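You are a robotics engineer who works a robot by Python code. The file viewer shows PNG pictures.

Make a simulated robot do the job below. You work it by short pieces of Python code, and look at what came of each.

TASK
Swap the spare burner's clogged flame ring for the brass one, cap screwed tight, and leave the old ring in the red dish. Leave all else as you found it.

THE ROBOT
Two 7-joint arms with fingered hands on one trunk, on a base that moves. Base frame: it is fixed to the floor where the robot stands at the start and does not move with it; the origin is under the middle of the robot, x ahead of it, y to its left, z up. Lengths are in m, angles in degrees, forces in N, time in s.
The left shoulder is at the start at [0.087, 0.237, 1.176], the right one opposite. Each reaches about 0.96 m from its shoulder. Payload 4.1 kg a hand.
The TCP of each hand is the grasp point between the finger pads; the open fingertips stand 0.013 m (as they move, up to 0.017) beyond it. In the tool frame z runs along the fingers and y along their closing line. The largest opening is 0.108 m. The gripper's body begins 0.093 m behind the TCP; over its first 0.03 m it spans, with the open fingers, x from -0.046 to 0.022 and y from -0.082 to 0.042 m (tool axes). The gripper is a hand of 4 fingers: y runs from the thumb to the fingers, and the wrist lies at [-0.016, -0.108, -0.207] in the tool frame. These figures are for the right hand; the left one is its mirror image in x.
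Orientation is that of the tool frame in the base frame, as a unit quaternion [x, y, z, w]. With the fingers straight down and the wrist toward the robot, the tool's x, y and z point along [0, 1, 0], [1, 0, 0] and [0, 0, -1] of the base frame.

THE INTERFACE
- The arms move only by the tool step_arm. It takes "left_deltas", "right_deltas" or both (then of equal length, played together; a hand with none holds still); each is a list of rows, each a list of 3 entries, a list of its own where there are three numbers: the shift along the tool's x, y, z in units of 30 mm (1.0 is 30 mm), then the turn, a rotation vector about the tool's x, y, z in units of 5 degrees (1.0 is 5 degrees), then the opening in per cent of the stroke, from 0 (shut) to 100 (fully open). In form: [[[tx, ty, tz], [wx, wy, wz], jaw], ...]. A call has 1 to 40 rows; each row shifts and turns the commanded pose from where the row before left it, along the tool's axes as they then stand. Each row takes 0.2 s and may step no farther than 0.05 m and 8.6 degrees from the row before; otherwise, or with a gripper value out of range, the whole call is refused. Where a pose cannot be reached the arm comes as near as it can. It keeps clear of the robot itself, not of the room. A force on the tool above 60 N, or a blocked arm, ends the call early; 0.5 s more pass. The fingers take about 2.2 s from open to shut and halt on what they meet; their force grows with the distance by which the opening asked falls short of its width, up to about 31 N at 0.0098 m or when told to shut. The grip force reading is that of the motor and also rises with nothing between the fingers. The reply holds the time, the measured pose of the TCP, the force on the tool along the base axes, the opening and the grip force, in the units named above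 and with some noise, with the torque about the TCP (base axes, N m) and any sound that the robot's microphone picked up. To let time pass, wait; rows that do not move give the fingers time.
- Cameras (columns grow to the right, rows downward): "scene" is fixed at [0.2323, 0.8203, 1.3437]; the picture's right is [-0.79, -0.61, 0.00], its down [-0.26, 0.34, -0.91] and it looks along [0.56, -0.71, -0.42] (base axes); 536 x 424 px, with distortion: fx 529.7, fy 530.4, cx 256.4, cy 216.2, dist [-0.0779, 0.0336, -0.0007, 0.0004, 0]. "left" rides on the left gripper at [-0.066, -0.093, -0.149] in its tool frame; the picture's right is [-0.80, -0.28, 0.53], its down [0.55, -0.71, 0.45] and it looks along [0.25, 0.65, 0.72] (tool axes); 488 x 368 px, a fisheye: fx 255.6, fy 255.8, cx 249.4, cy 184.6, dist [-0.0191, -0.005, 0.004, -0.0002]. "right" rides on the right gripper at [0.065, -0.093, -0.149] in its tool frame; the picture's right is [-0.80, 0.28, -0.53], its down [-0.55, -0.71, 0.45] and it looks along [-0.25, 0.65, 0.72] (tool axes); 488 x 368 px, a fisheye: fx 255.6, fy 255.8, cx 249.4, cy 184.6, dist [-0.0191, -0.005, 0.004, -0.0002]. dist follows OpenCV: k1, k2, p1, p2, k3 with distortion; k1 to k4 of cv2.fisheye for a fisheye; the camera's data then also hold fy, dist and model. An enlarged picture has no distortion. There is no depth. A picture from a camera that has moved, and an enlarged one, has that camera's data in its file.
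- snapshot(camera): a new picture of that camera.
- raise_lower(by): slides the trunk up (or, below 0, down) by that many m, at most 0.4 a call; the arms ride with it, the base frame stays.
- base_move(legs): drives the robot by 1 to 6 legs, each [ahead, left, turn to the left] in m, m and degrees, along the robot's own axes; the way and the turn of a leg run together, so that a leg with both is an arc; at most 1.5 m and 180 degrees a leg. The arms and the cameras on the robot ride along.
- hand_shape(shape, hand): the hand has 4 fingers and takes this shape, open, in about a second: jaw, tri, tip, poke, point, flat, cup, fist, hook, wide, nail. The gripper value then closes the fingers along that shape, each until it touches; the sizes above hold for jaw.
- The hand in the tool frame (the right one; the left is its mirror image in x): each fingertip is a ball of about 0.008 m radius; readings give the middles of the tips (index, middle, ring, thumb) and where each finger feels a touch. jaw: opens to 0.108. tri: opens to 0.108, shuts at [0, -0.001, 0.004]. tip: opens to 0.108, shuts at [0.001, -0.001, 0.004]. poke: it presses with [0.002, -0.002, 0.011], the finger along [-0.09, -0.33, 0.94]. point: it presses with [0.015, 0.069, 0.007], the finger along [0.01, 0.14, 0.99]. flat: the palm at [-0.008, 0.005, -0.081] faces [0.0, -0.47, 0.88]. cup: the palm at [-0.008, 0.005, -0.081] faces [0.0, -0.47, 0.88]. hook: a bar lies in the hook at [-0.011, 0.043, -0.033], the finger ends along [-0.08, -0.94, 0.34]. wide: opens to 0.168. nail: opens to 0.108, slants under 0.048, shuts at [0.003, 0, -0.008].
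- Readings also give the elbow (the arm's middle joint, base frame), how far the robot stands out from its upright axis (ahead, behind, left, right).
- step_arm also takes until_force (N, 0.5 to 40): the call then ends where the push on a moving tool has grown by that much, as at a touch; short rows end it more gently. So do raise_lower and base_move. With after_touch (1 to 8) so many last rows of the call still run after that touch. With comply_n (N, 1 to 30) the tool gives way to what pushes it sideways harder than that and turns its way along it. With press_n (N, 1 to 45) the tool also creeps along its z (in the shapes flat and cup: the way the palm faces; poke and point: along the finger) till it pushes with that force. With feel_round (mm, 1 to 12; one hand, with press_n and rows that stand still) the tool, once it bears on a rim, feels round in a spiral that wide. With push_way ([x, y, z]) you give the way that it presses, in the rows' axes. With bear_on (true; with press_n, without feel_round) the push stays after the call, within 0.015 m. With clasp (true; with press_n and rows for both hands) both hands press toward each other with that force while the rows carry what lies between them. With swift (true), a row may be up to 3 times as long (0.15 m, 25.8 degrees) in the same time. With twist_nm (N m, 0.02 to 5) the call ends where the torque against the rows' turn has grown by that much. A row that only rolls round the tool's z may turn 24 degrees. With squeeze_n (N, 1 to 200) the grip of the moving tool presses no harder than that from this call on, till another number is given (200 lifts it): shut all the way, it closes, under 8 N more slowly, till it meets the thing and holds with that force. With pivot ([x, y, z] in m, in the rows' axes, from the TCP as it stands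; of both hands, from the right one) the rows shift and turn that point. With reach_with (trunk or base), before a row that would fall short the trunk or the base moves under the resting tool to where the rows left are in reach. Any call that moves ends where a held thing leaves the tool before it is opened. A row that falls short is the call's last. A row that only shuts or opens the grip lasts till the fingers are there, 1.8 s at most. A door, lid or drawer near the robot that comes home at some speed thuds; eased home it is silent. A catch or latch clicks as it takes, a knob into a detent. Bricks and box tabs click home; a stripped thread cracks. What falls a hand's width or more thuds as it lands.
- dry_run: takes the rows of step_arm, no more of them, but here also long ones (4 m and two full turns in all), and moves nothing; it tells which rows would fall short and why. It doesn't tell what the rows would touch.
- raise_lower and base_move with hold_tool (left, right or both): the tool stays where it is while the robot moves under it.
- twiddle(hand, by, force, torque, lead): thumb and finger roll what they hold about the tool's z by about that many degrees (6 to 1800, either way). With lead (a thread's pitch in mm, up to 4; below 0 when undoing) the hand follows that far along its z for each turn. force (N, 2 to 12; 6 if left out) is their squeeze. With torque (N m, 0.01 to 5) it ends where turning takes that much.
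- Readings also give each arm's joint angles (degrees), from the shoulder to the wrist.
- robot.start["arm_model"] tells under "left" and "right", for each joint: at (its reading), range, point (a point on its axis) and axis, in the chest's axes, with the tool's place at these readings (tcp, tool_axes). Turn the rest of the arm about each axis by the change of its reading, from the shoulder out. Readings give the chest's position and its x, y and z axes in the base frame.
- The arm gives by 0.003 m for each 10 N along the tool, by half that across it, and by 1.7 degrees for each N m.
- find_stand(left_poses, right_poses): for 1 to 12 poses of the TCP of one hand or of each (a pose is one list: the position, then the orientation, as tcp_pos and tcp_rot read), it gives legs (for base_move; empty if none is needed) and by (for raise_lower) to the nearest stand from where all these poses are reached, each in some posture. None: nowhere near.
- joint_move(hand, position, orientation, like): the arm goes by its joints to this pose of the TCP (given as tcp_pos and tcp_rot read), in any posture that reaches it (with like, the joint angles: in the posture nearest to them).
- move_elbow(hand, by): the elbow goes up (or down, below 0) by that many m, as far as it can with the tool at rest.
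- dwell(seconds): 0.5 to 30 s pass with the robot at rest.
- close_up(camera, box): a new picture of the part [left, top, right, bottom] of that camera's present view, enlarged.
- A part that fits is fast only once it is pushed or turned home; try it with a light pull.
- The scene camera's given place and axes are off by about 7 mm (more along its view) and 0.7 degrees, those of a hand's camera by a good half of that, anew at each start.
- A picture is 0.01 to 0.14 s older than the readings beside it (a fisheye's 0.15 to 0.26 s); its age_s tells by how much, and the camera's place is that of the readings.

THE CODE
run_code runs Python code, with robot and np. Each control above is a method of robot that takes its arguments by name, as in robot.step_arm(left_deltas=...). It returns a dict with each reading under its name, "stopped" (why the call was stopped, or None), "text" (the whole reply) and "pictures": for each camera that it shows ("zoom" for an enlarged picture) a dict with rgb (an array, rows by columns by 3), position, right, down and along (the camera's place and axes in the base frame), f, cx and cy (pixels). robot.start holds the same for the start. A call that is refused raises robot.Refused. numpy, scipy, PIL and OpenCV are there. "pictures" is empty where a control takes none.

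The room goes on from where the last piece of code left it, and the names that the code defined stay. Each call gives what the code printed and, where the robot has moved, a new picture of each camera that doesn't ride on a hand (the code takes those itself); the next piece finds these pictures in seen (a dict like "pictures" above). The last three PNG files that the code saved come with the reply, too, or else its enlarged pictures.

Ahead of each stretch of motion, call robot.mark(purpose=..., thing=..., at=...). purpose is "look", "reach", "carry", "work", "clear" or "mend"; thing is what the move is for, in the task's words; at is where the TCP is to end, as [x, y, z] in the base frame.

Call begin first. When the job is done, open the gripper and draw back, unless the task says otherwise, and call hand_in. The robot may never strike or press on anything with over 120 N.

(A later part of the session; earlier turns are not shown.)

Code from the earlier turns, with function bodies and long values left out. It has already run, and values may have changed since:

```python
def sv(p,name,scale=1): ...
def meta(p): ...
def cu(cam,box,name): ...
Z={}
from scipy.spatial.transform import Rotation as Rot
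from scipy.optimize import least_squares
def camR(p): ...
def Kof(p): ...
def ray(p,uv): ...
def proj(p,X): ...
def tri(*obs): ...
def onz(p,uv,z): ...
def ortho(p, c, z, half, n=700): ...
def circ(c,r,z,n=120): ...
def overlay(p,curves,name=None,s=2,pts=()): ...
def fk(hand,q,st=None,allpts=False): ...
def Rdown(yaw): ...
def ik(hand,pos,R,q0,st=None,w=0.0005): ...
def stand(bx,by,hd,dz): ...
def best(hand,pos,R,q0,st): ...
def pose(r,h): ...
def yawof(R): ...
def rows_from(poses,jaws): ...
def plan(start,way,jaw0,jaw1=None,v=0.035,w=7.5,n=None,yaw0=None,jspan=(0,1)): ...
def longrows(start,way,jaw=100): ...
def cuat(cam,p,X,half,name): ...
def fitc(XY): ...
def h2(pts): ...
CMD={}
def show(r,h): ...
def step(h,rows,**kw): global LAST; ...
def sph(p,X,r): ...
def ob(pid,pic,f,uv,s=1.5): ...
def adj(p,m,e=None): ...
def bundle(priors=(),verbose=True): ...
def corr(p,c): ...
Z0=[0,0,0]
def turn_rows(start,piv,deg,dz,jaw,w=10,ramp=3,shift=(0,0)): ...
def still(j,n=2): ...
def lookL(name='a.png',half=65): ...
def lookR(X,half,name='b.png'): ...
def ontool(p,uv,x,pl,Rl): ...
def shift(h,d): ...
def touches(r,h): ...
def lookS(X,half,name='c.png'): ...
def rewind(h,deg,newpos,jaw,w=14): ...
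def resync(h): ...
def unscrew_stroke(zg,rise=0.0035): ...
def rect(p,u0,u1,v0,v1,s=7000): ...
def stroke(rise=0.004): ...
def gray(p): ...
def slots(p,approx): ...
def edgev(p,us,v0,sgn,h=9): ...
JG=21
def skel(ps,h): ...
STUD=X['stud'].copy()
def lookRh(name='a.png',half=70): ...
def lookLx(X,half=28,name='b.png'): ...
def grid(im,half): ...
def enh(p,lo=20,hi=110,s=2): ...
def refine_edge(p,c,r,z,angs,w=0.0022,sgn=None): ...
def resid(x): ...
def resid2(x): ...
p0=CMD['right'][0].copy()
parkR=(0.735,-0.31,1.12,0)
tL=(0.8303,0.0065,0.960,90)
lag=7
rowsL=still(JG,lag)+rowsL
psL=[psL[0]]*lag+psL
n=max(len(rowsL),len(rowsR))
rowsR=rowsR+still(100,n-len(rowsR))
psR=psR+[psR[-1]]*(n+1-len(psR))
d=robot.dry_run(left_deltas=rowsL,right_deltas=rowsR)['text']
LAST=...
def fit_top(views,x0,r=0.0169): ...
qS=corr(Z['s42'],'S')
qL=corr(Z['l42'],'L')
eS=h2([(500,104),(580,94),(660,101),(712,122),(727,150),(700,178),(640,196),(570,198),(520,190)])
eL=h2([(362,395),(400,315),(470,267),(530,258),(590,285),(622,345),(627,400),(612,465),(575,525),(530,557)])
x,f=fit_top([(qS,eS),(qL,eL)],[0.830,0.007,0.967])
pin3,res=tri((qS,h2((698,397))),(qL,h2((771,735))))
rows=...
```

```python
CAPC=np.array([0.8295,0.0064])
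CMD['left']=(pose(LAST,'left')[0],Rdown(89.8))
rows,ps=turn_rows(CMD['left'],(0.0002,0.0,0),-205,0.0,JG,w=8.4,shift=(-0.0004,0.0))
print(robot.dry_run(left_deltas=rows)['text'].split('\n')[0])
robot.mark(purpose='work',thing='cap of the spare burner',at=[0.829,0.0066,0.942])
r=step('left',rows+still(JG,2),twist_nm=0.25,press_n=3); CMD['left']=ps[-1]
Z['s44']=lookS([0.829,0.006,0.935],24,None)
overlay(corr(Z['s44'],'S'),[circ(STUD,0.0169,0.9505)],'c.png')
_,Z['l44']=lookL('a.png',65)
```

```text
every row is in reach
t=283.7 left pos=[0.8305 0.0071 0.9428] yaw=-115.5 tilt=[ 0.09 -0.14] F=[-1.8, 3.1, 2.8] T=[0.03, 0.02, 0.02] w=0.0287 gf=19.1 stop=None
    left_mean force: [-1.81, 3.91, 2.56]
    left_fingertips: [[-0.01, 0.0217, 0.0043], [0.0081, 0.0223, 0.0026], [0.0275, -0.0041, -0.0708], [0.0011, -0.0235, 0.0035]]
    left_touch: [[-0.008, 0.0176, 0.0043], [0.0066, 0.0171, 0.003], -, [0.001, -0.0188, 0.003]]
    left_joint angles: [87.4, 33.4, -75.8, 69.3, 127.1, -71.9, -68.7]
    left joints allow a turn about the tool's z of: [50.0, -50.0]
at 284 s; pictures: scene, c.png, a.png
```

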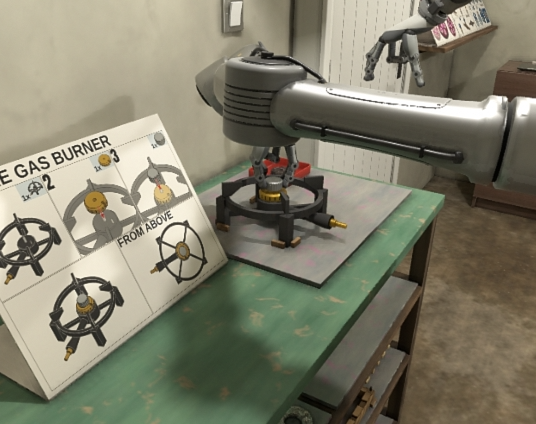

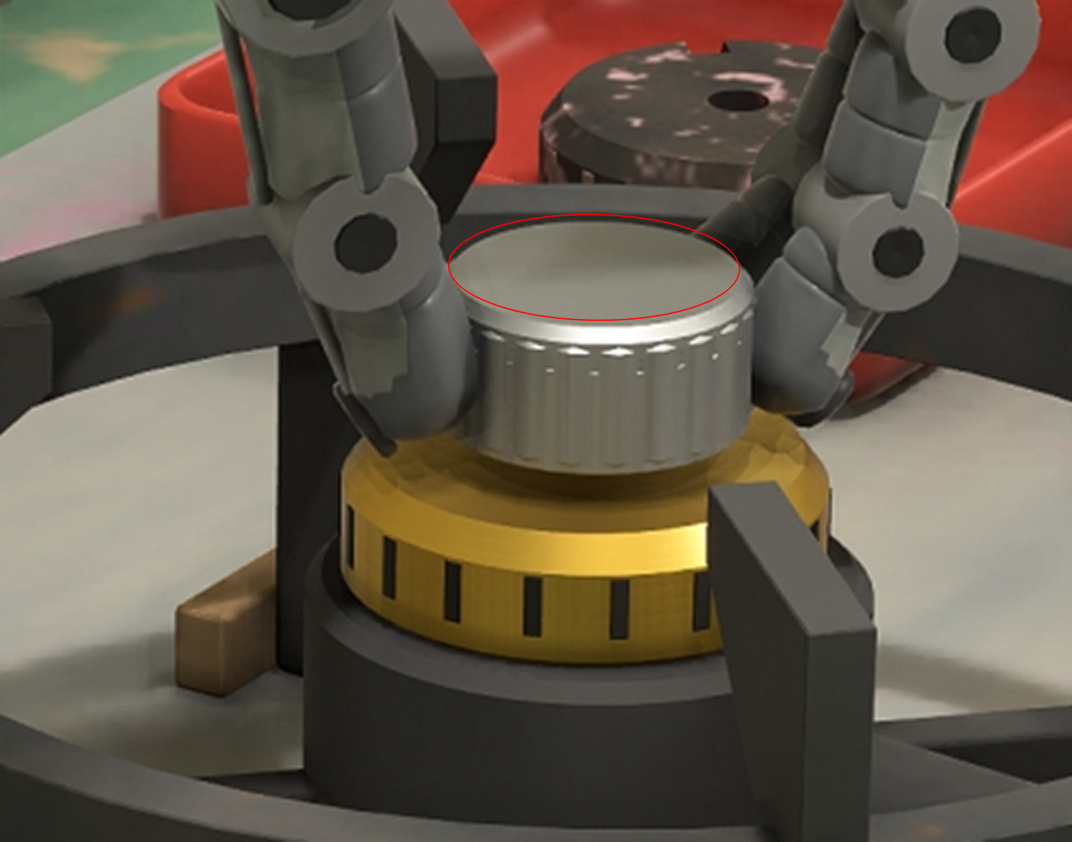

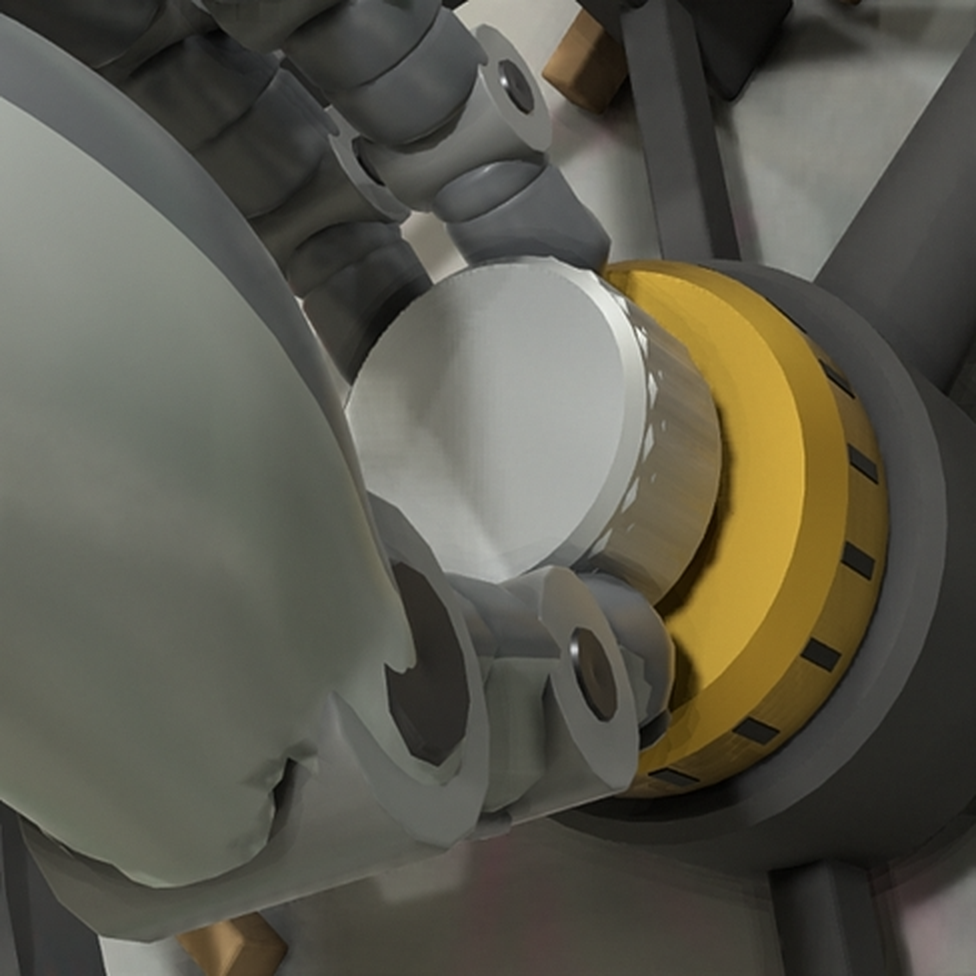

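```python
def captop(name=None):
    z=lookS([0.829,0.006,0.935],24,None); q=corr(z,'S')
    u,v=proj(q,[STUD[0],STUD[1],0.947])[0]
    if name: overlay(q,[circ(STUD,0.0169,0.9505),circ(STUD,0.0169,0.9448)],name)
    return z
GP=np.array([0.8298,0.0062])
def regrip(zg,yaw=90):
    p,R=pose(LAST,'left'); F=np.array(LAST.get('left_mean force',LAST['left_ft_force']))
    y0=round(yawof(R),1)
    CMD['left']=(p-F*np.array([0.0003,0.0003,0.0003]),Rdown(y0))
    g=np.r_[GP,zg]
    rows,ps=rewind('left',yaw-y0,g,44,w=12)
    robot.mark(purpose='work',thing='cap of the spare burner',at=[float(x) for x in g])
    r=step('left',[[Z0,Z0,44]]+rows+still(44,1))
    CMD['left']=(pose(r,'left')[0],Rdown(yaw)); d=g-CMD['left'][0]; print('corr',d)
    pre=[[shift('left',d),Z0,38]] if np.linalg.norm(d)>0.0008 else []
    return step('left',pre+[[Z0,Z0,JG],[Z0,Z0,JG]])
def screw(deg=-205,tw=0.25):
    rows,ps=turn_rows(CMD['left'],(0.0002,0.0,0),deg,0.0007*deg/205,JG,w=8.4,shift=(-0.0006*deg/-205,0.0009*deg/-205))
    robot.mark(purpose='work',thing='cap of the spare burner',at=[float(x) for x in ps[-1][0]])
    r=step('left',rows+still(JG,2),twist_nm=tw); CMD['left']=ps[-1]; return r
r=regrip(0.9430)
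if not r['stopped'] and len(touches(r,'left'))==3: r=screw()
Z['s45']=captop('c.png')
```

```text
t=289.8 left pos=[0.8286 0.0061 0.9425] yaw=90.1 tilt=[-0.    0.11] F=[0.2, -0.5, 0.0] T=[0.0, 0.01, 0.01] w=0.0484 gf=0.1 stop=None
    left_fingertips: [[-0.0094, 0.0318, 0.0031], [0.0096, 0.0318, 0.0033], [0.0266, -0.0081, -0.0602], [0.0035, -0.0327, 0.0029]]
    left_joint angles: [105.0, 14.8, -103.3, 72.1, 102.3, -100.6, 161.5]
    left joints allow a turn about the tool's z of: [140.0, -40.0]
corr [0.0012 0.0001 0.0005]
t=291.3 left pos=[0.8288 0.0065 0.9425] yaw=90.1 tilt=[0. 0.] F=[0.0, -2.2, 0.1] T=[-0.01, -0.01, 0.05] w=0.0272 gf=20.9 stop=None
    left_mean force: [0.25, -2.57, -0.04]
    left_fingertips: [[-0.0089, 0.021, 0.0041], [0.0101, 0.0213, 0.0032], [0.0271, -0.0074, -0.0671], [0.0009, -0.0219, 0.0031]]
    left_touch: [[-0.0069, 0.0166, 0.0035], [0.0071, 0.0179, 0.003], -, [0.0013, -0.017, 0.0041]]
    left_joint angles: [106.4, 14.6, -105.2, 71.9, 104.2, -99.2, 160.8]
    left joints allow a turn about the tool's z of: [140.0, -40.0]
t=297.6 left pos=[0.8315 0.0068 0.9429] yaw=-114.5 tilt=[0.16 0.2 ] F=[1.1, 1.8, 0.9] T=[-0.01, -0.01, 0.01] w=0.0283 gf=19.1 stop=None
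    left_mean force: [1.28, 1.4, 0.35]
    left_fingertips: [[-0.01, 0.0207, 0.0043], [0.0101, 0.0213, 0.0032], [0.0271, -0.0043, -0.0717], [0.0011, -0.0225, 0.0041]]
    left_touch: [[-0.008, 0.0169, 0.0036], [0.0074, 0.0174, 0.0029], -, [0.0021, -0.0183, 0.0032]]
    left_joint angles: [89.2, 34.0, -78.7, 69.9, 129.4, -70.1, -68.5]
    left joints allow a turn about the tool's z of: [50.0, -50.0]
at 298 s; pictures: scene, c.png
```

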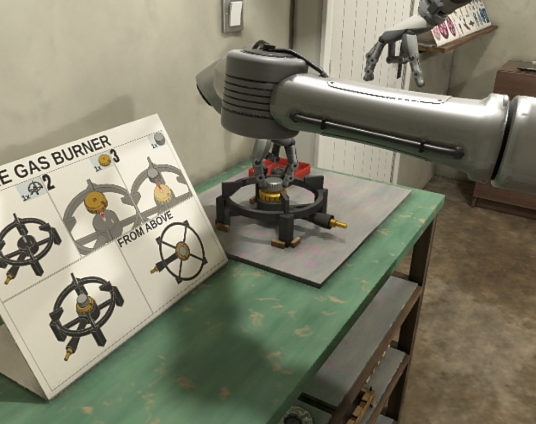

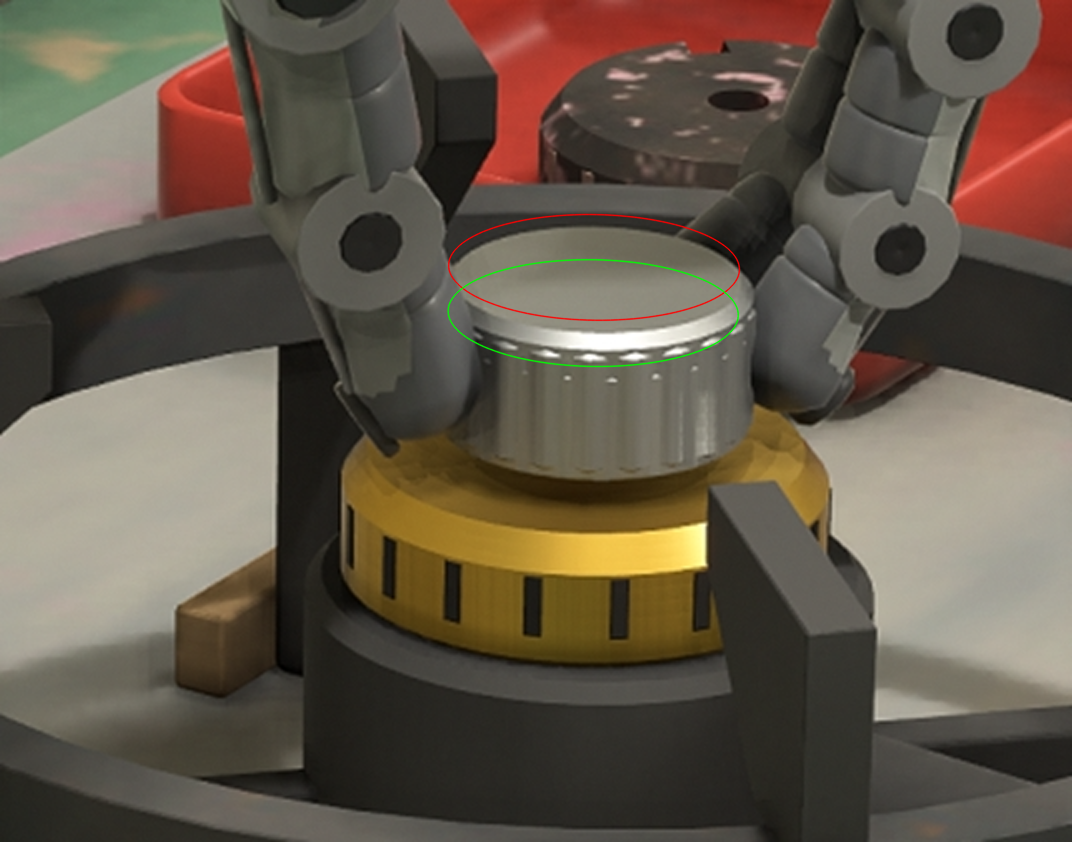

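```python
def ok(r): return (not r['stopped']) and len(touches(r,'left'))==3 and np.linalg.norm(r.get('left_mean force',r['left_ft_force']))<7 and r['left_grip_width']>0.026
for zg in [0.9422,0.9415,0.9408]:
    r=regrip(zg)
    if not ok(r): break
    r=screw()
    if not ok(r): break
Z['s46']=captop('c.png')
```

```text
t=303.5 left pos=[0.8293 0.0074 0.9418] yaw=90.0 tilt=[-0.11  0.34] F=[-0.3, -0.5, 0.9] T=[0.02, -0.02, 0.01] w=0.0485 gf=0.0 stop=None
    left_fingertips: [[-0.0092, 0.0315, 0.0044], [0.0093, 0.0329, 0.0037], [0.0273, -0.0081, -0.0593], [0.0023, -0.0322, 0.0034]]
    left_joint angles: [105.3, 14.9, -103.9, 72.3, 102.7, -100.3, 161.1]
    left joints allow a turn about the tool's z of: [140.0, -40.0]
corr [ 0.0005 -0.0012  0.0004]
t=305.6 left pos=[0.8284 0.0052 0.9426] yaw=89.8 tilt=[-0.23  0.34] F=[-1.9, -1.5, 0.6] T=[-0.03, 0.0, 0.01] w=0.0295 gf=20.0 stop=None
    left_mean force: [-1.26, -0.44, -0.36]
    left_fingertips: [[-0.0094, 0.022, 0.004], [0.0104, 0.0222, 0.0041], [0.0267, -0.0066, -0.0679], [0.0, -0.0227, 0.0016]]
    left_touch: [[-0.0088, 0.0168, 0.0043], [0.0069, 0.0181, 0.0038], -, [0.0016, -0.0182, 0.0019]]
    left_joint angles: [105.3, 14.6, -103.9, 72.0, 102.6, -100.3, 161.0]
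    left joints allow a turn about the tool's z of: [140.0, -40.0]
t=311.9 left pos=[0.8289 0.0051 0.9427] yaw=-115.7 tilt=[0.36 0.04] F=[5.8, -0.8, 0.0] T=[-0.03, -0.04, -0.05] w=0.0288 gf=18.5 stop=None
    left_mean force: [5.9, -1.32, -0.01]
    left_fingertips: [[-0.0097, 0.0205, 0.0043], [0.0099, 0.0202, 0.0046], [0.0269, -0.0038, -0.0714], [0.0006, -0.0234, 0.0031]]
    left_touch: [[-0.0083, 0.0169, 0.0037], [0.0069, 0.017, 0.0041], -, [0.0024, -0.0181, 0.0025]]
    left_joint angles: [88.4, 33.7, -77.7, 70.1, 128.6, -70.6, -69.2]
    left joints allow a turn about the tool's z of: [50.0, -50.0]
t=318.5 left pos=[0.8299 0.0071 0.9413] yaw=90.5 tilt=[-0.12  0.23] F=[0.3, -0.3, -0.4] T=[0.02, 0.0, 0.0] w=0.0476 gf=0.1 stop=None
    left_fingertips: [[-0.009, 0.031, 0.0055], [0.0097, 0.0312, 0.0037], [0.0268, -0.0072, -0.0606], [0.0031, -0.0314, 0.0025]]
    left_joint angles: [104.8, 14.6, -103.8, 71.4, 102.5, -100.4, 161.1]
    left joints allow a turn about the tool's z of: [140.0, -40.0]
corr [-0.0001 -0.0009  0.0002]
t=320.6 left pos=[0.8303 0.0057 0.9415] yaw=90.2 tilt=[-0.23  0.11] F=[0.5, 0.2, 0.5] T=[0.04, -0.04, -0.01] w=0.0254 gf=13.5 stop=None
    left_mean force: [0.08, -0.79, 0.19]
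    left_fingertips: [[-0.009, 0.019, 0.0041], [0.0099, 0.0203, 0.0045], [0.0263, -0.0069, -0.0671], [0.002, -0.0249, 0.003]]
    left_touch: [[-0.0079, 0.0153, 0.0043], [0.009, 0.0158, 0.0038], -, [0.0017, -0.0188, 0.0027]]
    left_joint angles: [104.8, 14.4, -103.8, 71.2, 102.5, -100.4, 161.0]
    left joints allow a turn about the tool's z of: [140.0, -40.0]
at 321 s; pictures: scene, c.png
```

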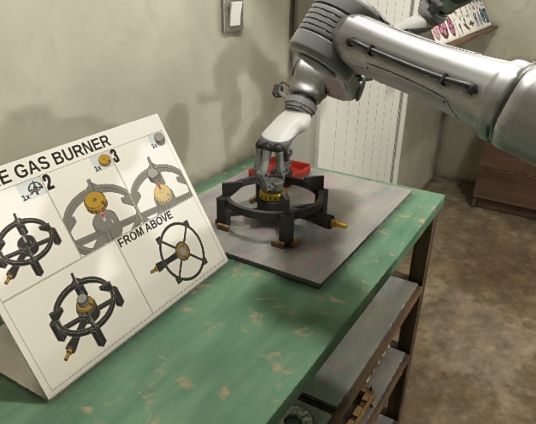

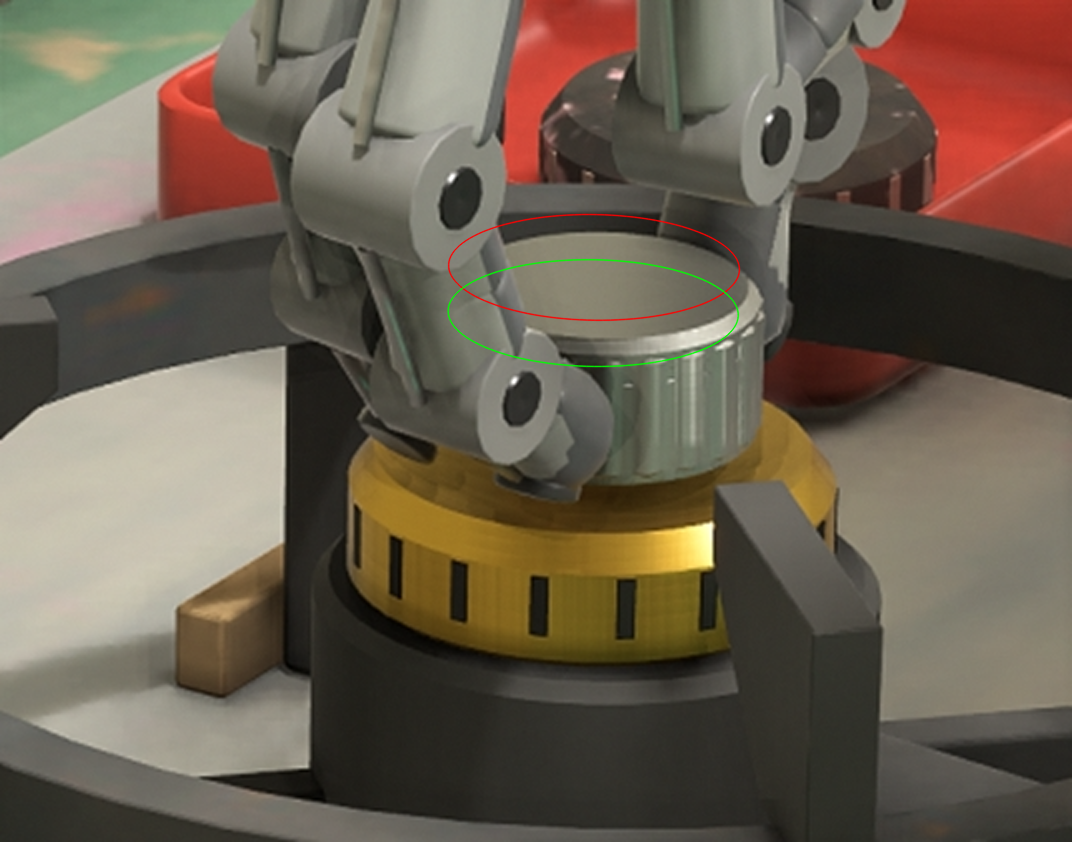

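```python
def ok(r): return (not r['stopped']) and len(touches(r,'left'))==3 and np.linalg.norm(r.get('left_mean force',r['left_ft_force']))<8 and r['left_grip_width']>0.0235
GP=np.array([0.8297,0.0059])
r=screw()
for zg in [0.9408,0.9401]:
    if not ok(r): break
    r=regrip(zg)
    if not ok(r): break
    r=screw()
Z['s47']=captop('c.png')
```

```text
t=327.0 left pos=[0.8283 0.0055 0.9415] yaw=-114.5 tilt=[0.14 0.09] F=[-3.7, -1.7, -0.2] T=[-0.07, 0.03, 0.03] w=0.0284 gf=18.4 stop=None
    left_mean force: [-4.7, -1.38, -0.2]
    left_fingertips: [[-0.0094, 0.0201, 0.0042], [0.0089, 0.0223, 0.0049], [0.0271, -0.004, -0.0712], [0.002, -0.0249, 0.003]]
    left_touch: [[-0.0087, 0.0149, 0.0035], [0.0086, 0.0171, 0.0035], -, [0.0004, -0.0177, 0.002]]
    left_joint angles: [88.0, 34.0, -77.3, 70.3, 128.1, -70.3, -68.0]
    left joints allow a turn about the tool's z of: [50.0, -50.0]
t=333.8 left pos=[0.8296 0.0084 0.9416] yaw=90.0 tilt=[-0.11  0.23] F=[1.4, 0.5, 0.3] T=[-0.03, -0.01, 0.02] w=0.0473 gf=0.0 stop=None
    left_fingertips: [[-0.0104, 0.0314, 0.0054], [0.0099, 0.0314, 0.0042], [0.0263, -0.0086, -0.0595], [0.0043, -0.0315, 0.0034]]
    left_joint angles: [104.9, 14.7, -103.8, 72.0, 102.3, -100.3, 161.2]
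    left joints allow a turn about the tool's z of: [140.0, -40.0]
corr [ 0.0001 -0.0025 -0.0008]
t=335.4 left pos=[0.829  0.0046 0.9404] yaw=89.9 tilt=[-0.23  0.23] F=[-1.6, 1.5, 0.0] T=[-0.02, 0.02, -0.05] w=0.0285 gf=14.6 stop=None
    left_mean force: [-1.13, 1.02, -0.07]
    left_fingertips: [[-0.01, 0.0221, 0.0042], [0.0101, 0.0221, 0.0045], [0.0266, -0.0073, -0.0671], [0.0008, -0.0234, 0.0026]]
    left_touch: [[-0.0083, 0.0169, 0.0036], [0.0092, 0.0172, 0.0035], -, [0.0002, -0.0186, 0.0031]]
    left_joint angles: [104.8, 14.3, -103.7, 71.6, 102.2, -100.3, 161.1]
    left joints allow a turn about the tool's z of: [140.0, -40.0]
t=341.7 left pos=[0.8292 0.0047 0.9399] yaw=-115.1 tilt=[ 0.09 -0.14] F=[0.6, 3.5, -0.4] T=[0.03, -0.03, 0.06] w=0.0285 gf=18.3 stop=None
    left_mean force: [0.03, 3.95, -0.24]
    left_fingertips: [[-0.0099, 0.0204, 0.0043], [0.0105, 0.0202, 0.004], [0.0271, -0.0034, -0.0712], [0.0015, -0.0245, 0.0025]]
    left_touch: [[-0.0092, 0.015, 0.0037], [0.0089, 0.0154, 0.0044], -, [0.0006, -0.019, 0.0032]]
    left_joint angles: [88.4, 33.5, -77.8, 69.4, 128.9, -70.6, -69.0]
    left joints allow a turn about the tool's z of: [50.0, -50.0]
t=347.5 left pos=[0.8288 0.0068 0.9402] yaw=90.1 tilt=[-0.12  0.46] F=[-0.7, 0.5, 0.3] T=[0.0, 0.01, -0.01] w=0.0478 gf=0.0 stop=None
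    left_fingertips: [[-0.0095, 0.0312, 0.0045], [0.0092, 0.0316, 0.0041], [0.0279, -0.0085, -0.0598], [0.0028, -0.0321, 0.0032]]
    left_joint angles: [104.6, 14.6, -103.6, 71.8, 102.0, -100.6, 161.3]
    left joints allow a turn about the tool's z of: [140.0, -40.0]
corr [ 0.0009 -0.0009 -0.0001]
t=348.9 left pos=[0.8302 0.0049 0.9418] yaw=89.9 tilt=[0.11 0.11] F=[-0.8, -4.2, 0.2] T=[0.02, 0.0, 0.06] w=0.0283 gf=23.7 stop=None
    left_mean force: [-0.66, -3.47, 0.12]
    left_fingertips: [[-0.009, 0.0216, 0.0033], [0.01, 0.021, 0.0033], [0.0271, -0.0066, -0.0669], [0.0013, -0.0234, 0.0033]]
    left_touch: [[-0.0062, 0.0171, 0.0034], [0.0083, 0.017, 0.0024], -, [0.002, -0.0172, 0.0012]]
    left_joint angles: [104.5, 14.6, -103.5, 71.8, 101.7, -100.2, 161.3]
    left joints allow a turn about the tool's z of: [140.0, -40.0]
t=355.2 left pos=[0.8289 0.0068 0.9406] yaw=-115.1 tilt=[-0.02 -0.11] F=[-0.1, -1.9, 0.3] T=[-0.04, 0.01, 0.03] w=0.0303 gf=16.8 stop=None
    left_mean force: [0.85, -1.26, 0.15]
    left_fingertips: [[-0.0091, 0.0223, 0.005], [0.0095, 0.0223, 0.0038], [0.0274, -0.0055, -0.071], [0.0013, -0.0234, 0.0033]]
    left_touch: [[-0.0061, 0.0185, 0.0042], [0.0068, 0.0176, 0.004], -, [0.0011, -0.0173, 0.0033]]
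    left_joint angles: [88.6, 33.8, -78.0, 69.5, 129.3, -70.8, -69.2]
    left joints allow a turn about the tool's z of: [50.0, -50.0]
at 355 s; pictures: scene, c.png
```

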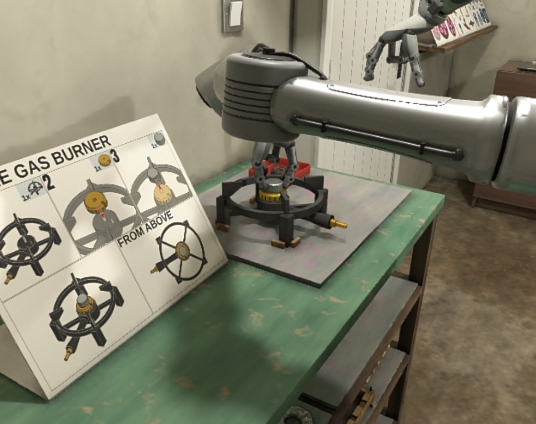

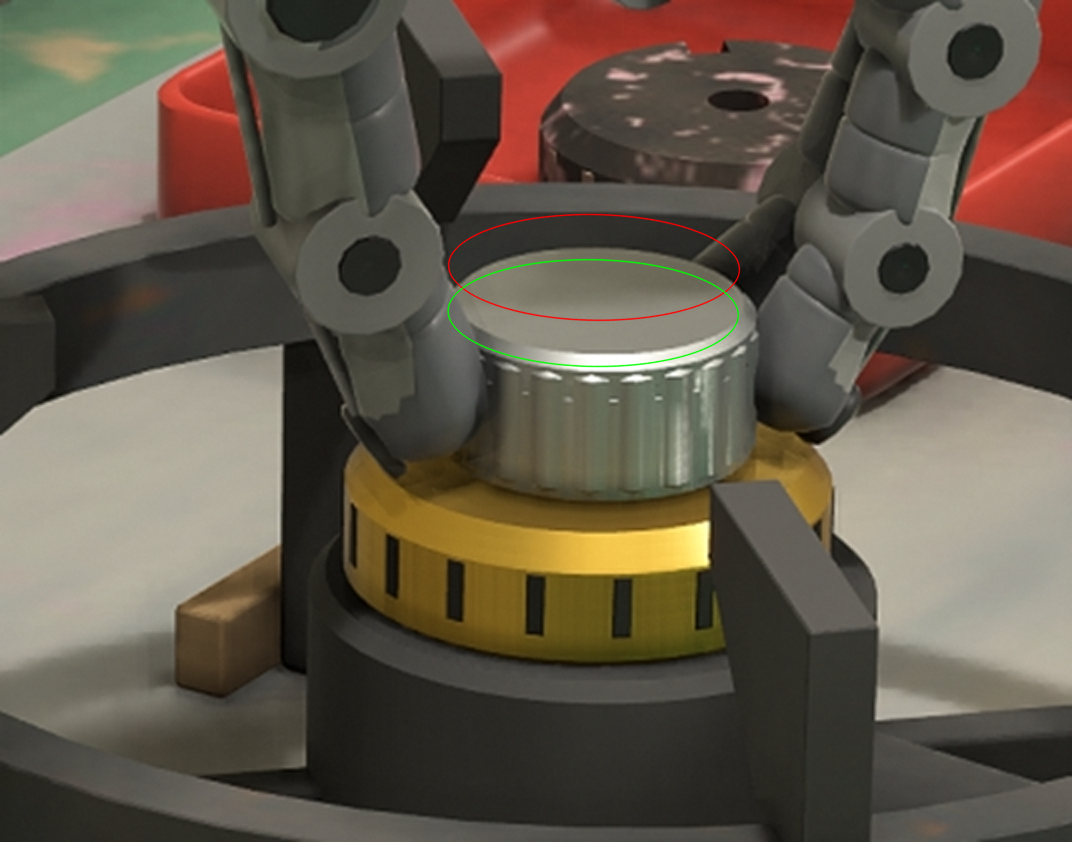

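```python
GP=np.array([0.8296,0.0059])
r=regrip(0.9393)
if ok(r): r=screw()
Z['s48']=captop('c.png')
```

```text
t=361.0 left pos=[0.8289 0.0062 0.9389] yaw=90.1 tilt=[-0.    0.23] F=[0.4, 0.3, 0.2] T=[0.01, 0.02, -0.01] w=0.0474 gf=0.1 stop=None
    left_fingertips: [[-0.0098, 0.0319, 0.0049], [0.0093, 0.0325, 0.004], [0.0274, -0.0076, -0.0599], [0.0028, -0.0322, 0.0025]]
    left_joint angles: [104.5, 14.6, -103.3, 71.8, 101.8, -100.6, 161.3]
    left joints allow a turn about the tool's z of: [140.0, -40.0]
corr [ 0.0007 -0.0003  0.0004]
t=362.6 left pos=[0.8306 0.0056 0.9389] yaw=89.8 tilt=[-0.11  0.23] F=[-1.7, 0.3, 0.4] T=[0.06, 0.0, -0.03] w=0.0302 gf=18.7 stop=None
    left_mean force: [-0.51, 0.47, 0.11]
    left_fingertips: [[-0.0092, 0.0218, 0.0043], [0.01, 0.0219, 0.0041], [0.0267, -0.0072, -0.0617], [0.0006, -0.0231, 0.0038]]
    left_touch: [[-0.0072, 0.0162, 0.0039], [0.007, 0.0172, 0.0044], -, [0.0016, -0.0167, 0.003]]
    left_joint angles: [104.4, 14.4, -103.3, 71.3, 101.7, -100.6, 160.9]
    left joints allow a turn about the tool's z of: [140.0, -40.0]
t=368.9 left pos=[0.8294 0.0056 0.9388] yaw=-115.3 tilt=[0.05 0.22] F=[-5.0, -2.0, -0.8] T=[-0.08, 0.08, 0.02] w=0.0273 gf=15.4 stop=None
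    left_mean force: [-4.65, -1.53, 0.12]
    left_fingertips: [[-0.009, 0.0209, 0.0049], [0.0092, 0.0217, 0.0036], [0.027, -0.0052, -0.0707], [0.0006, -0.0231, 0.0038]]
    left_touch: [[-0.0066, 0.0166, 0.0048], [0.0067, 0.0189, 0.0036], -, [0.0005, -0.017, 0.003]]
    left_joint angles: [88.8, 33.6, -78.3, 69.2, 129.4, -70.8, -69.5]
    left joints allow a turn about the tool's z of: [50.0, -50.0]
at 369 s; pictures: scene, c.png
```

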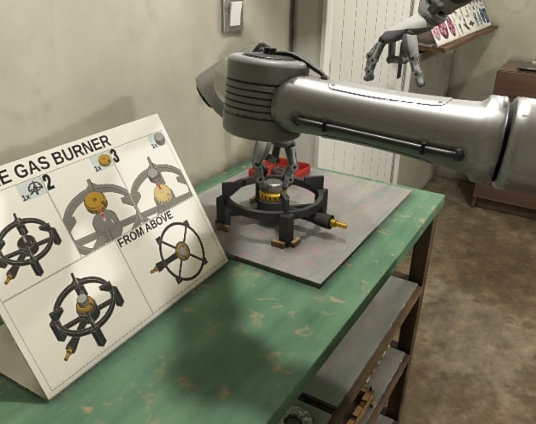

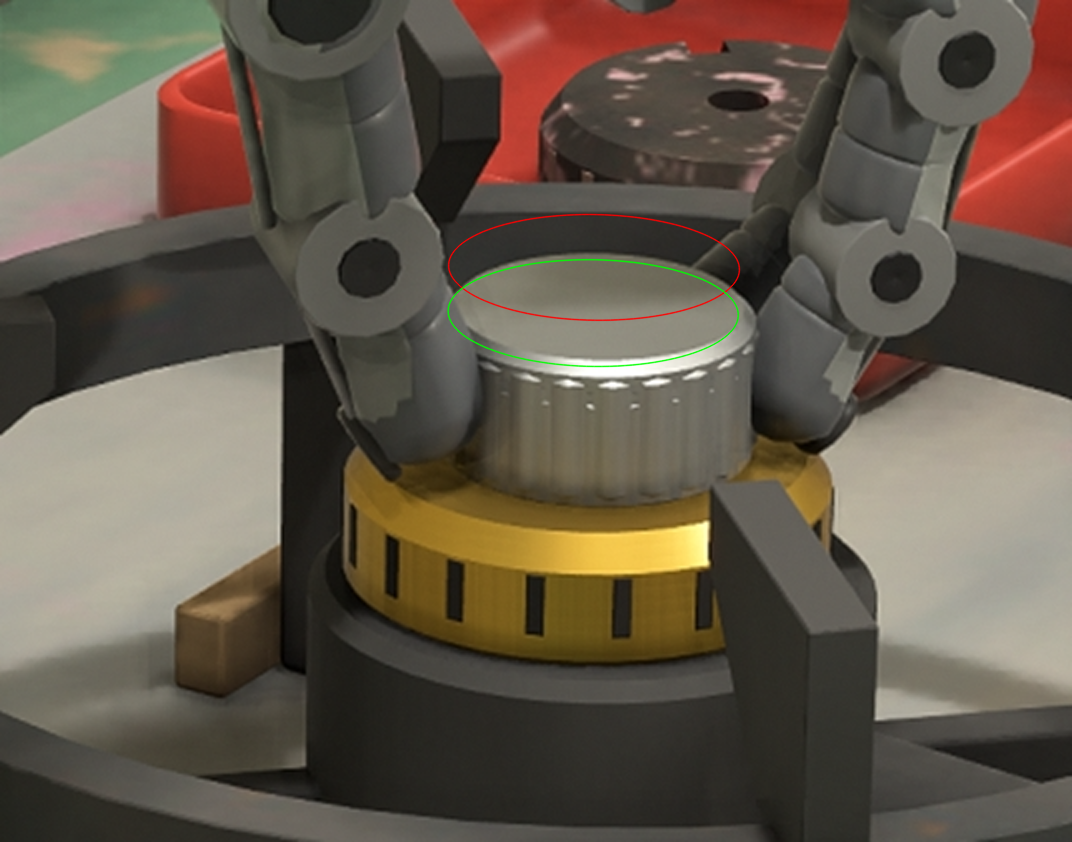

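```python
GP=np.array([0.8293,0.0059])
r=regrip(0.9387)
if ok(r): r=screw(tw=0.2)
Z['s49']=captop('c.png')
```

```text
t=375.6 left pos=[0.8291 0.0074 0.9404] yaw=90.3 tilt=[-0.12  0.23] F=[0.0, -0.6, -0.1] T=[0.01, 0.01, 0.0] w=0.0483 gf=0.1 stop=None
    left_fingertips: [[-0.0092, 0.0321, 0.0044], [0.0088, 0.0322, 0.0029], [0.0271, -0.0075, -0.0597], [0.0031, -0.0315, 0.0023]]
    left_joint angles: [105.4, 14.7, -104.3, 72.0, 103.1, -100.0, 161.5]
    left joints allow a turn about the tool's z of: [140.0, -40.0]
corr [ 0.0002 -0.0015 -0.0017]
t=377.2 left pos=[0.8289 0.0062 0.9368] yaw=90.2 tilt=[-0.23  0.34] F=[-1.4, 0.5, 0.8] T=[0.07, -0.02, 0.02] w=0.0345 gf=21.2 stop=None
    left_mean force: [-0.62, 0.23, -0.02]
    left_fingertips: [[-0.0084, 0.0257, 0.0042], [0.0096, 0.029, 0.0034], [0.0271, -0.0059, -0.068], [0.0025, -0.0254, 0.0024]]
    left_touch: [[-0.0051, 0.0284, 0.0112], [0.0059, 0.0273, 0.0127], -, [-0.0009, -0.0294, 0.0118]]
    left_joint angles: [105.2, 14.1, -104.4, 71.3, 103.0, -100.1, 161.1]
    left joints allow a turn about the tool's z of: [140.0, -40.0]
t=378.4 left pos=[0.8255 0.006  0.9378] yaw=80.2 tilt=[-0.66  0.4 ] F=[-8.9, 3.4, 2.8] T=[0.03, 0.07, 0.0] w=0.0331 gf=30.8 stop=stopped in row 4 (left hand): the torque grew by the amount asked; the commanded pose is now the measured one
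    left_fingertips: [[-0.0102, 0.0268, 0.0039], [0.0104, 0.0278, 0.0044], [0.0271, -0.0042, -0.0704], [0.0025, -0.0254, 0.0024]]
    left_touch: [[-0.0124, 0.0275, 0.0132], [0.0065, 0.0259, 0.0118], -, [0.0055, -0.0272, 0.0114]]
    left_joint angles: [105.5, 16.8, -104.5, 78.2, 98.0, -97.0, 156.1]
    left joints allow a turn about the tool's z of: [130.0, -50.0]
    stopped in row 4 (left hand): the torque grew by the amount asked; the commanded pose is now the measured one
at 378 s; pictures: scene, c.png
```

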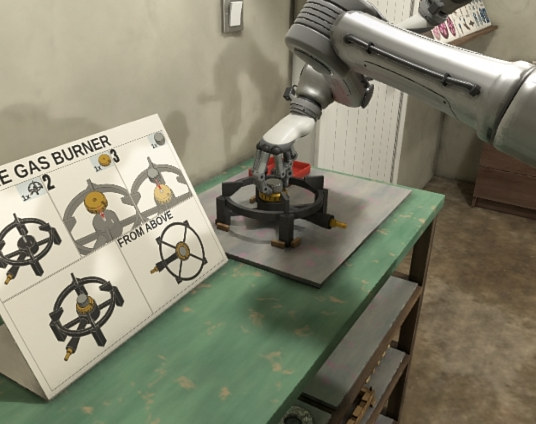

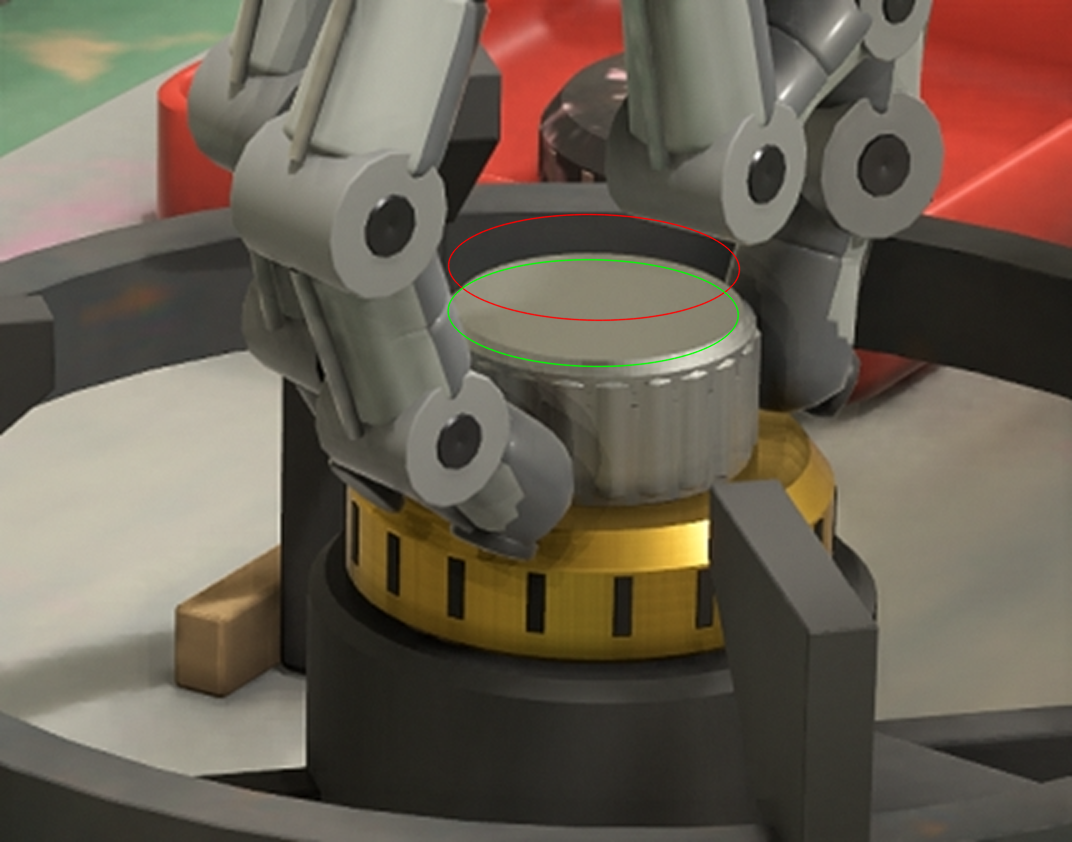

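```python
robot.mark(purpose='mend',thing='cap of the spare burner',at=[0.8295,0.0059,0.9396])
r=step('left',[[Z0,Z0,44]])
p,R=pose(r,'left'); g=np.array([0.8295,0.0059,0.9397])
rows,ps=plan((p,R),[tuple(g)+(86,)],44,44,n=3)
r=step('left',rows+still(44,2)); CMD['left']=ps[-1]
Z['s50']=captop('c.png')
```

```text
t=380.3 left pos=[0.8244 0.0073 0.9383] yaw=80.2 tilt=[-0.66  0.4 ] F=[0.3, 0.9, -0.3] T=[-0.01, -0.02, 0.0] w=0.0489 gf=0.1 stop=None
    left_mean force: [-0.59, -0.2, -0.15]
    left_fingertips: [[-0.0095, 0.0325, 0.0044], [0.0089, 0.0321, 0.0048], [0.0267, -0.0083, -0.0592], [0.0029, -0.0325, 0.0025]]
    left_joint angles: [105.7, 17.1, -104.4, 78.9, 98.1, -97.1, 156.5]
    left joints allow a turn about the tool's z of: [130.0, -60.0]
t=381.4 left pos=[0.8328 0.0038 0.9374] yaw=85.6 tilt=[ 0.33 -0.36] F=[-1.1, 0.4, -0.7] T=[-0.03, -0.02, -0.01] w=0.0486 gf=0.1 stop=None
    left_mean force: [-0.36, -0.32, -0.25]
    left_fingertips: [[-0.0095, 0.0325, 0.0044], [0.0089, 0.0321, 0.0048], [0.0267, -0.0083, -0.0592], [0.003, -0.0314, 0.0029]]
    left_joint angles: [105.0, 15.6, -103.8, 74.3, 99.8, -98.4, 159.0]
    left joints allow a turn about the tool's z of: [150.0, -50.0]
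at 381 s; pictures: scene, c.png
```

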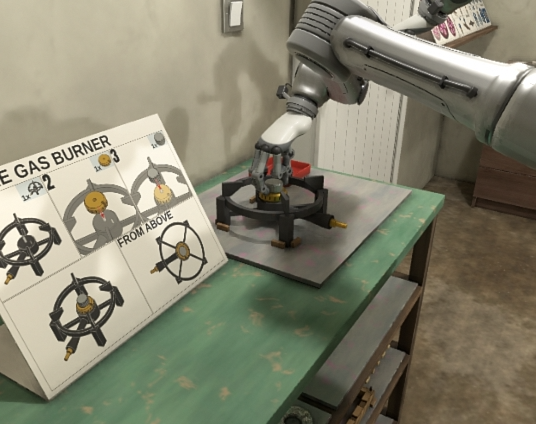

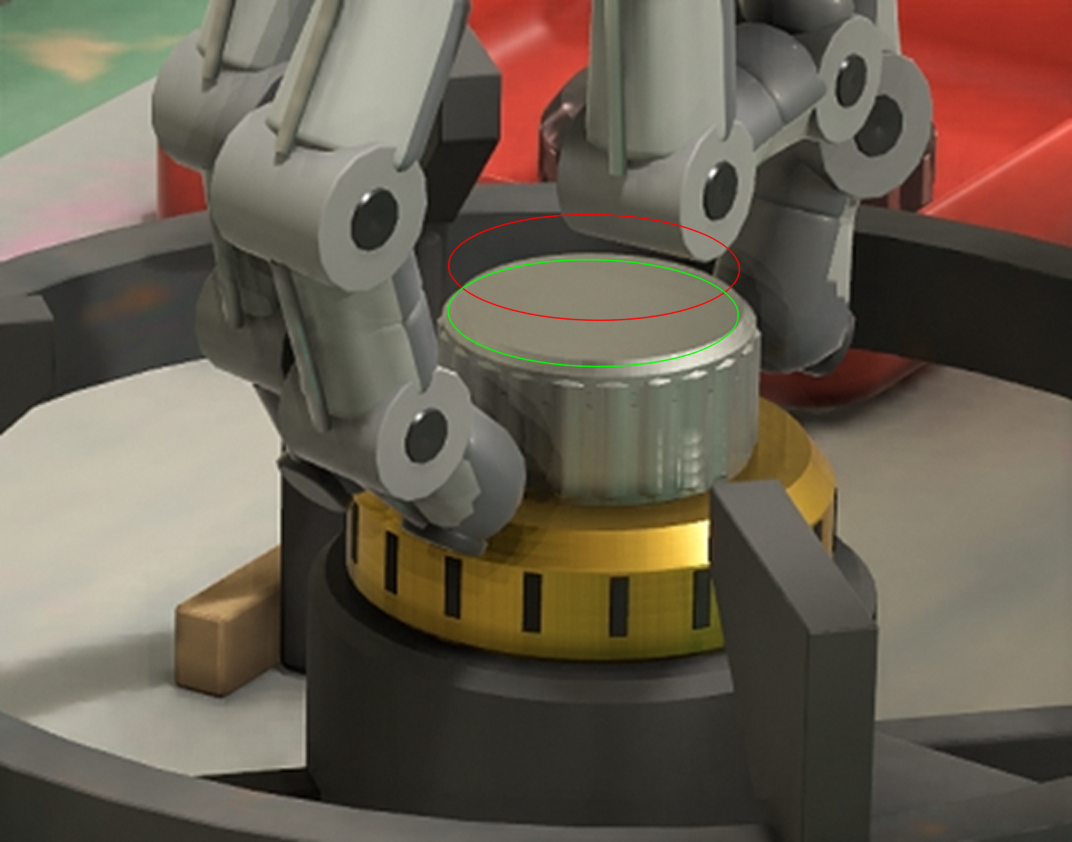

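```python
p,R=pose(LAST,'left'); g=np.array([0.8297,0.0058,0.9398])
rows,ps=plan((p,R),[tuple(g)+(86,)],44,41,n=3)
r=step('left',rows+still(41,2)); CMD['left']=ps[-1]
p,R=pose(r,'left')
if abs(p[2]-0.9398)<0.0012 and np.linalg.norm(p[:2]-g[:2])<0.002:
    r=step('left',[[Z0,Z0,JG],[Z0,Z0,JG]])
Z['s51']=captop('c.png')
```

```text
t=382.5 left pos=[0.8283 0.0068 0.9406] yaw=86.3 tilt=[-0.11  0.  ] F=[0.5, -0.3, -0.3] T=[0.0, -0.01, -0.01] w=0.0453 gf=0.0 stop=None
    left_mean force: [0.33, 0.22, 0.29]
    left_fingertips: [[-0.0093, 0.0293, 0.0044], [0.0095, 0.0298, 0.0043], [0.027, -0.0061, -0.06], [0.002, -0.03, 0.0021]]
    left_joint angles: [105.2, 15.8, -103.7, 74.4, 100.3, -99.1, 159.2]
    left joints allow a turn about the tool's z of: [140.0, -50.0]
t=384.0 left pos=[0.8297 0.0062 0.9394] yaw=86.3 tilt=[-0.11  0.  ] F=[0.4, -2.4, 0.6] T=[0.01, -0.04, 0.03] w=0.0272 gf=19.7 stop=None
    left_mean force: [-0.43, -2.5, 0.24]
    left_fingertips: [[-0.0106, 0.021, 0.0038], [0.0111, 0.0216, 0.0026], [0.0275, -0.006, -0.0684], [0.001, -0.0234, 0.0029]]
    left_touch: [[-0.0086, 0.0152, 0.0045], [0.0064, 0.0166, 0.0036], -, [0.0022, -0.0181, 0.0023]]
    left_joint angles: [105.2, 15.7, -103.6, 74.4, 100.3, -99.1, 159.2]
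    left joints allow a turn about the tool's z of: [140.0, -50.0]
at 384 s; pictures: scene, c.png
```

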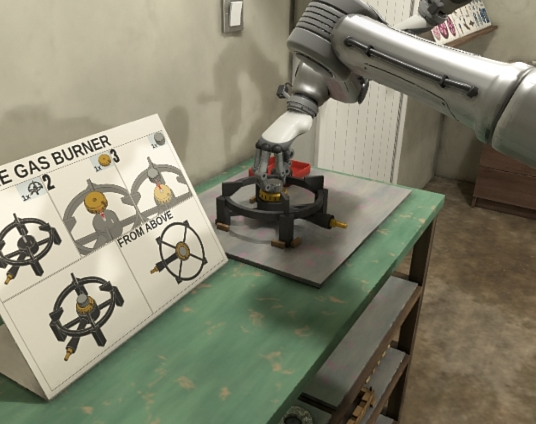

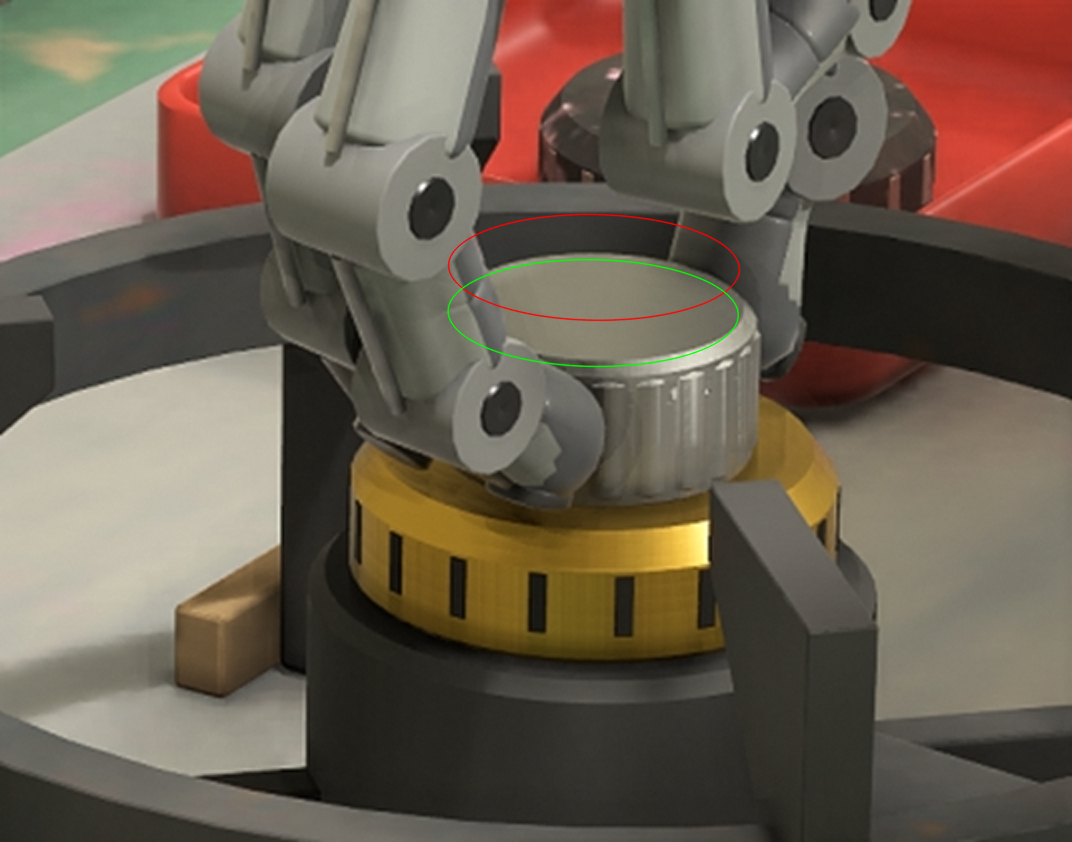

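```python
CMD['left']=(pose(LAST,'left')[0],Rdown(86.3))
r=screw(deg=-205,tw=0.2)
Z['s52']=captop('c.png')
```

```text
t=386.5 left pos=[0.8284 0.0063 0.9406] yaw=27.3 tilt=[0.24 0.39] F=[-2.5, 0.7, -0.1] T=[0.05, -0.06, 0.11] w=0.0291 gf=19.7 stop=stopped in row 9 (left hand): the torque grew by the amount asked; the commanded pose is now the measured one
    left_fingertips: [[-0.0088, 0.0226, 0.0046], [0.0111, 0.0216, 0.0026], [0.0269, -0.0032, -0.0712], [0.001, -0.0234, 0.0029]]
    left_touch: [[-0.0086, 0.0165, 0.0035], [0.0084, 0.0166, 0.0031], -, [-0.0006, -0.0178, 0.0017]]
    left_joint angles: [106.4, 30.7, -108.9, 103.5, 68.6, -74.5, 127.8]
    left joints allow a turn about the tool's z of: [80.0, -110.0]
    stopped in row 9 (left hand): the torque grew by the amount asked; the commanded pose is now the measured one
at 387 s; pictures: scene, c.png
```

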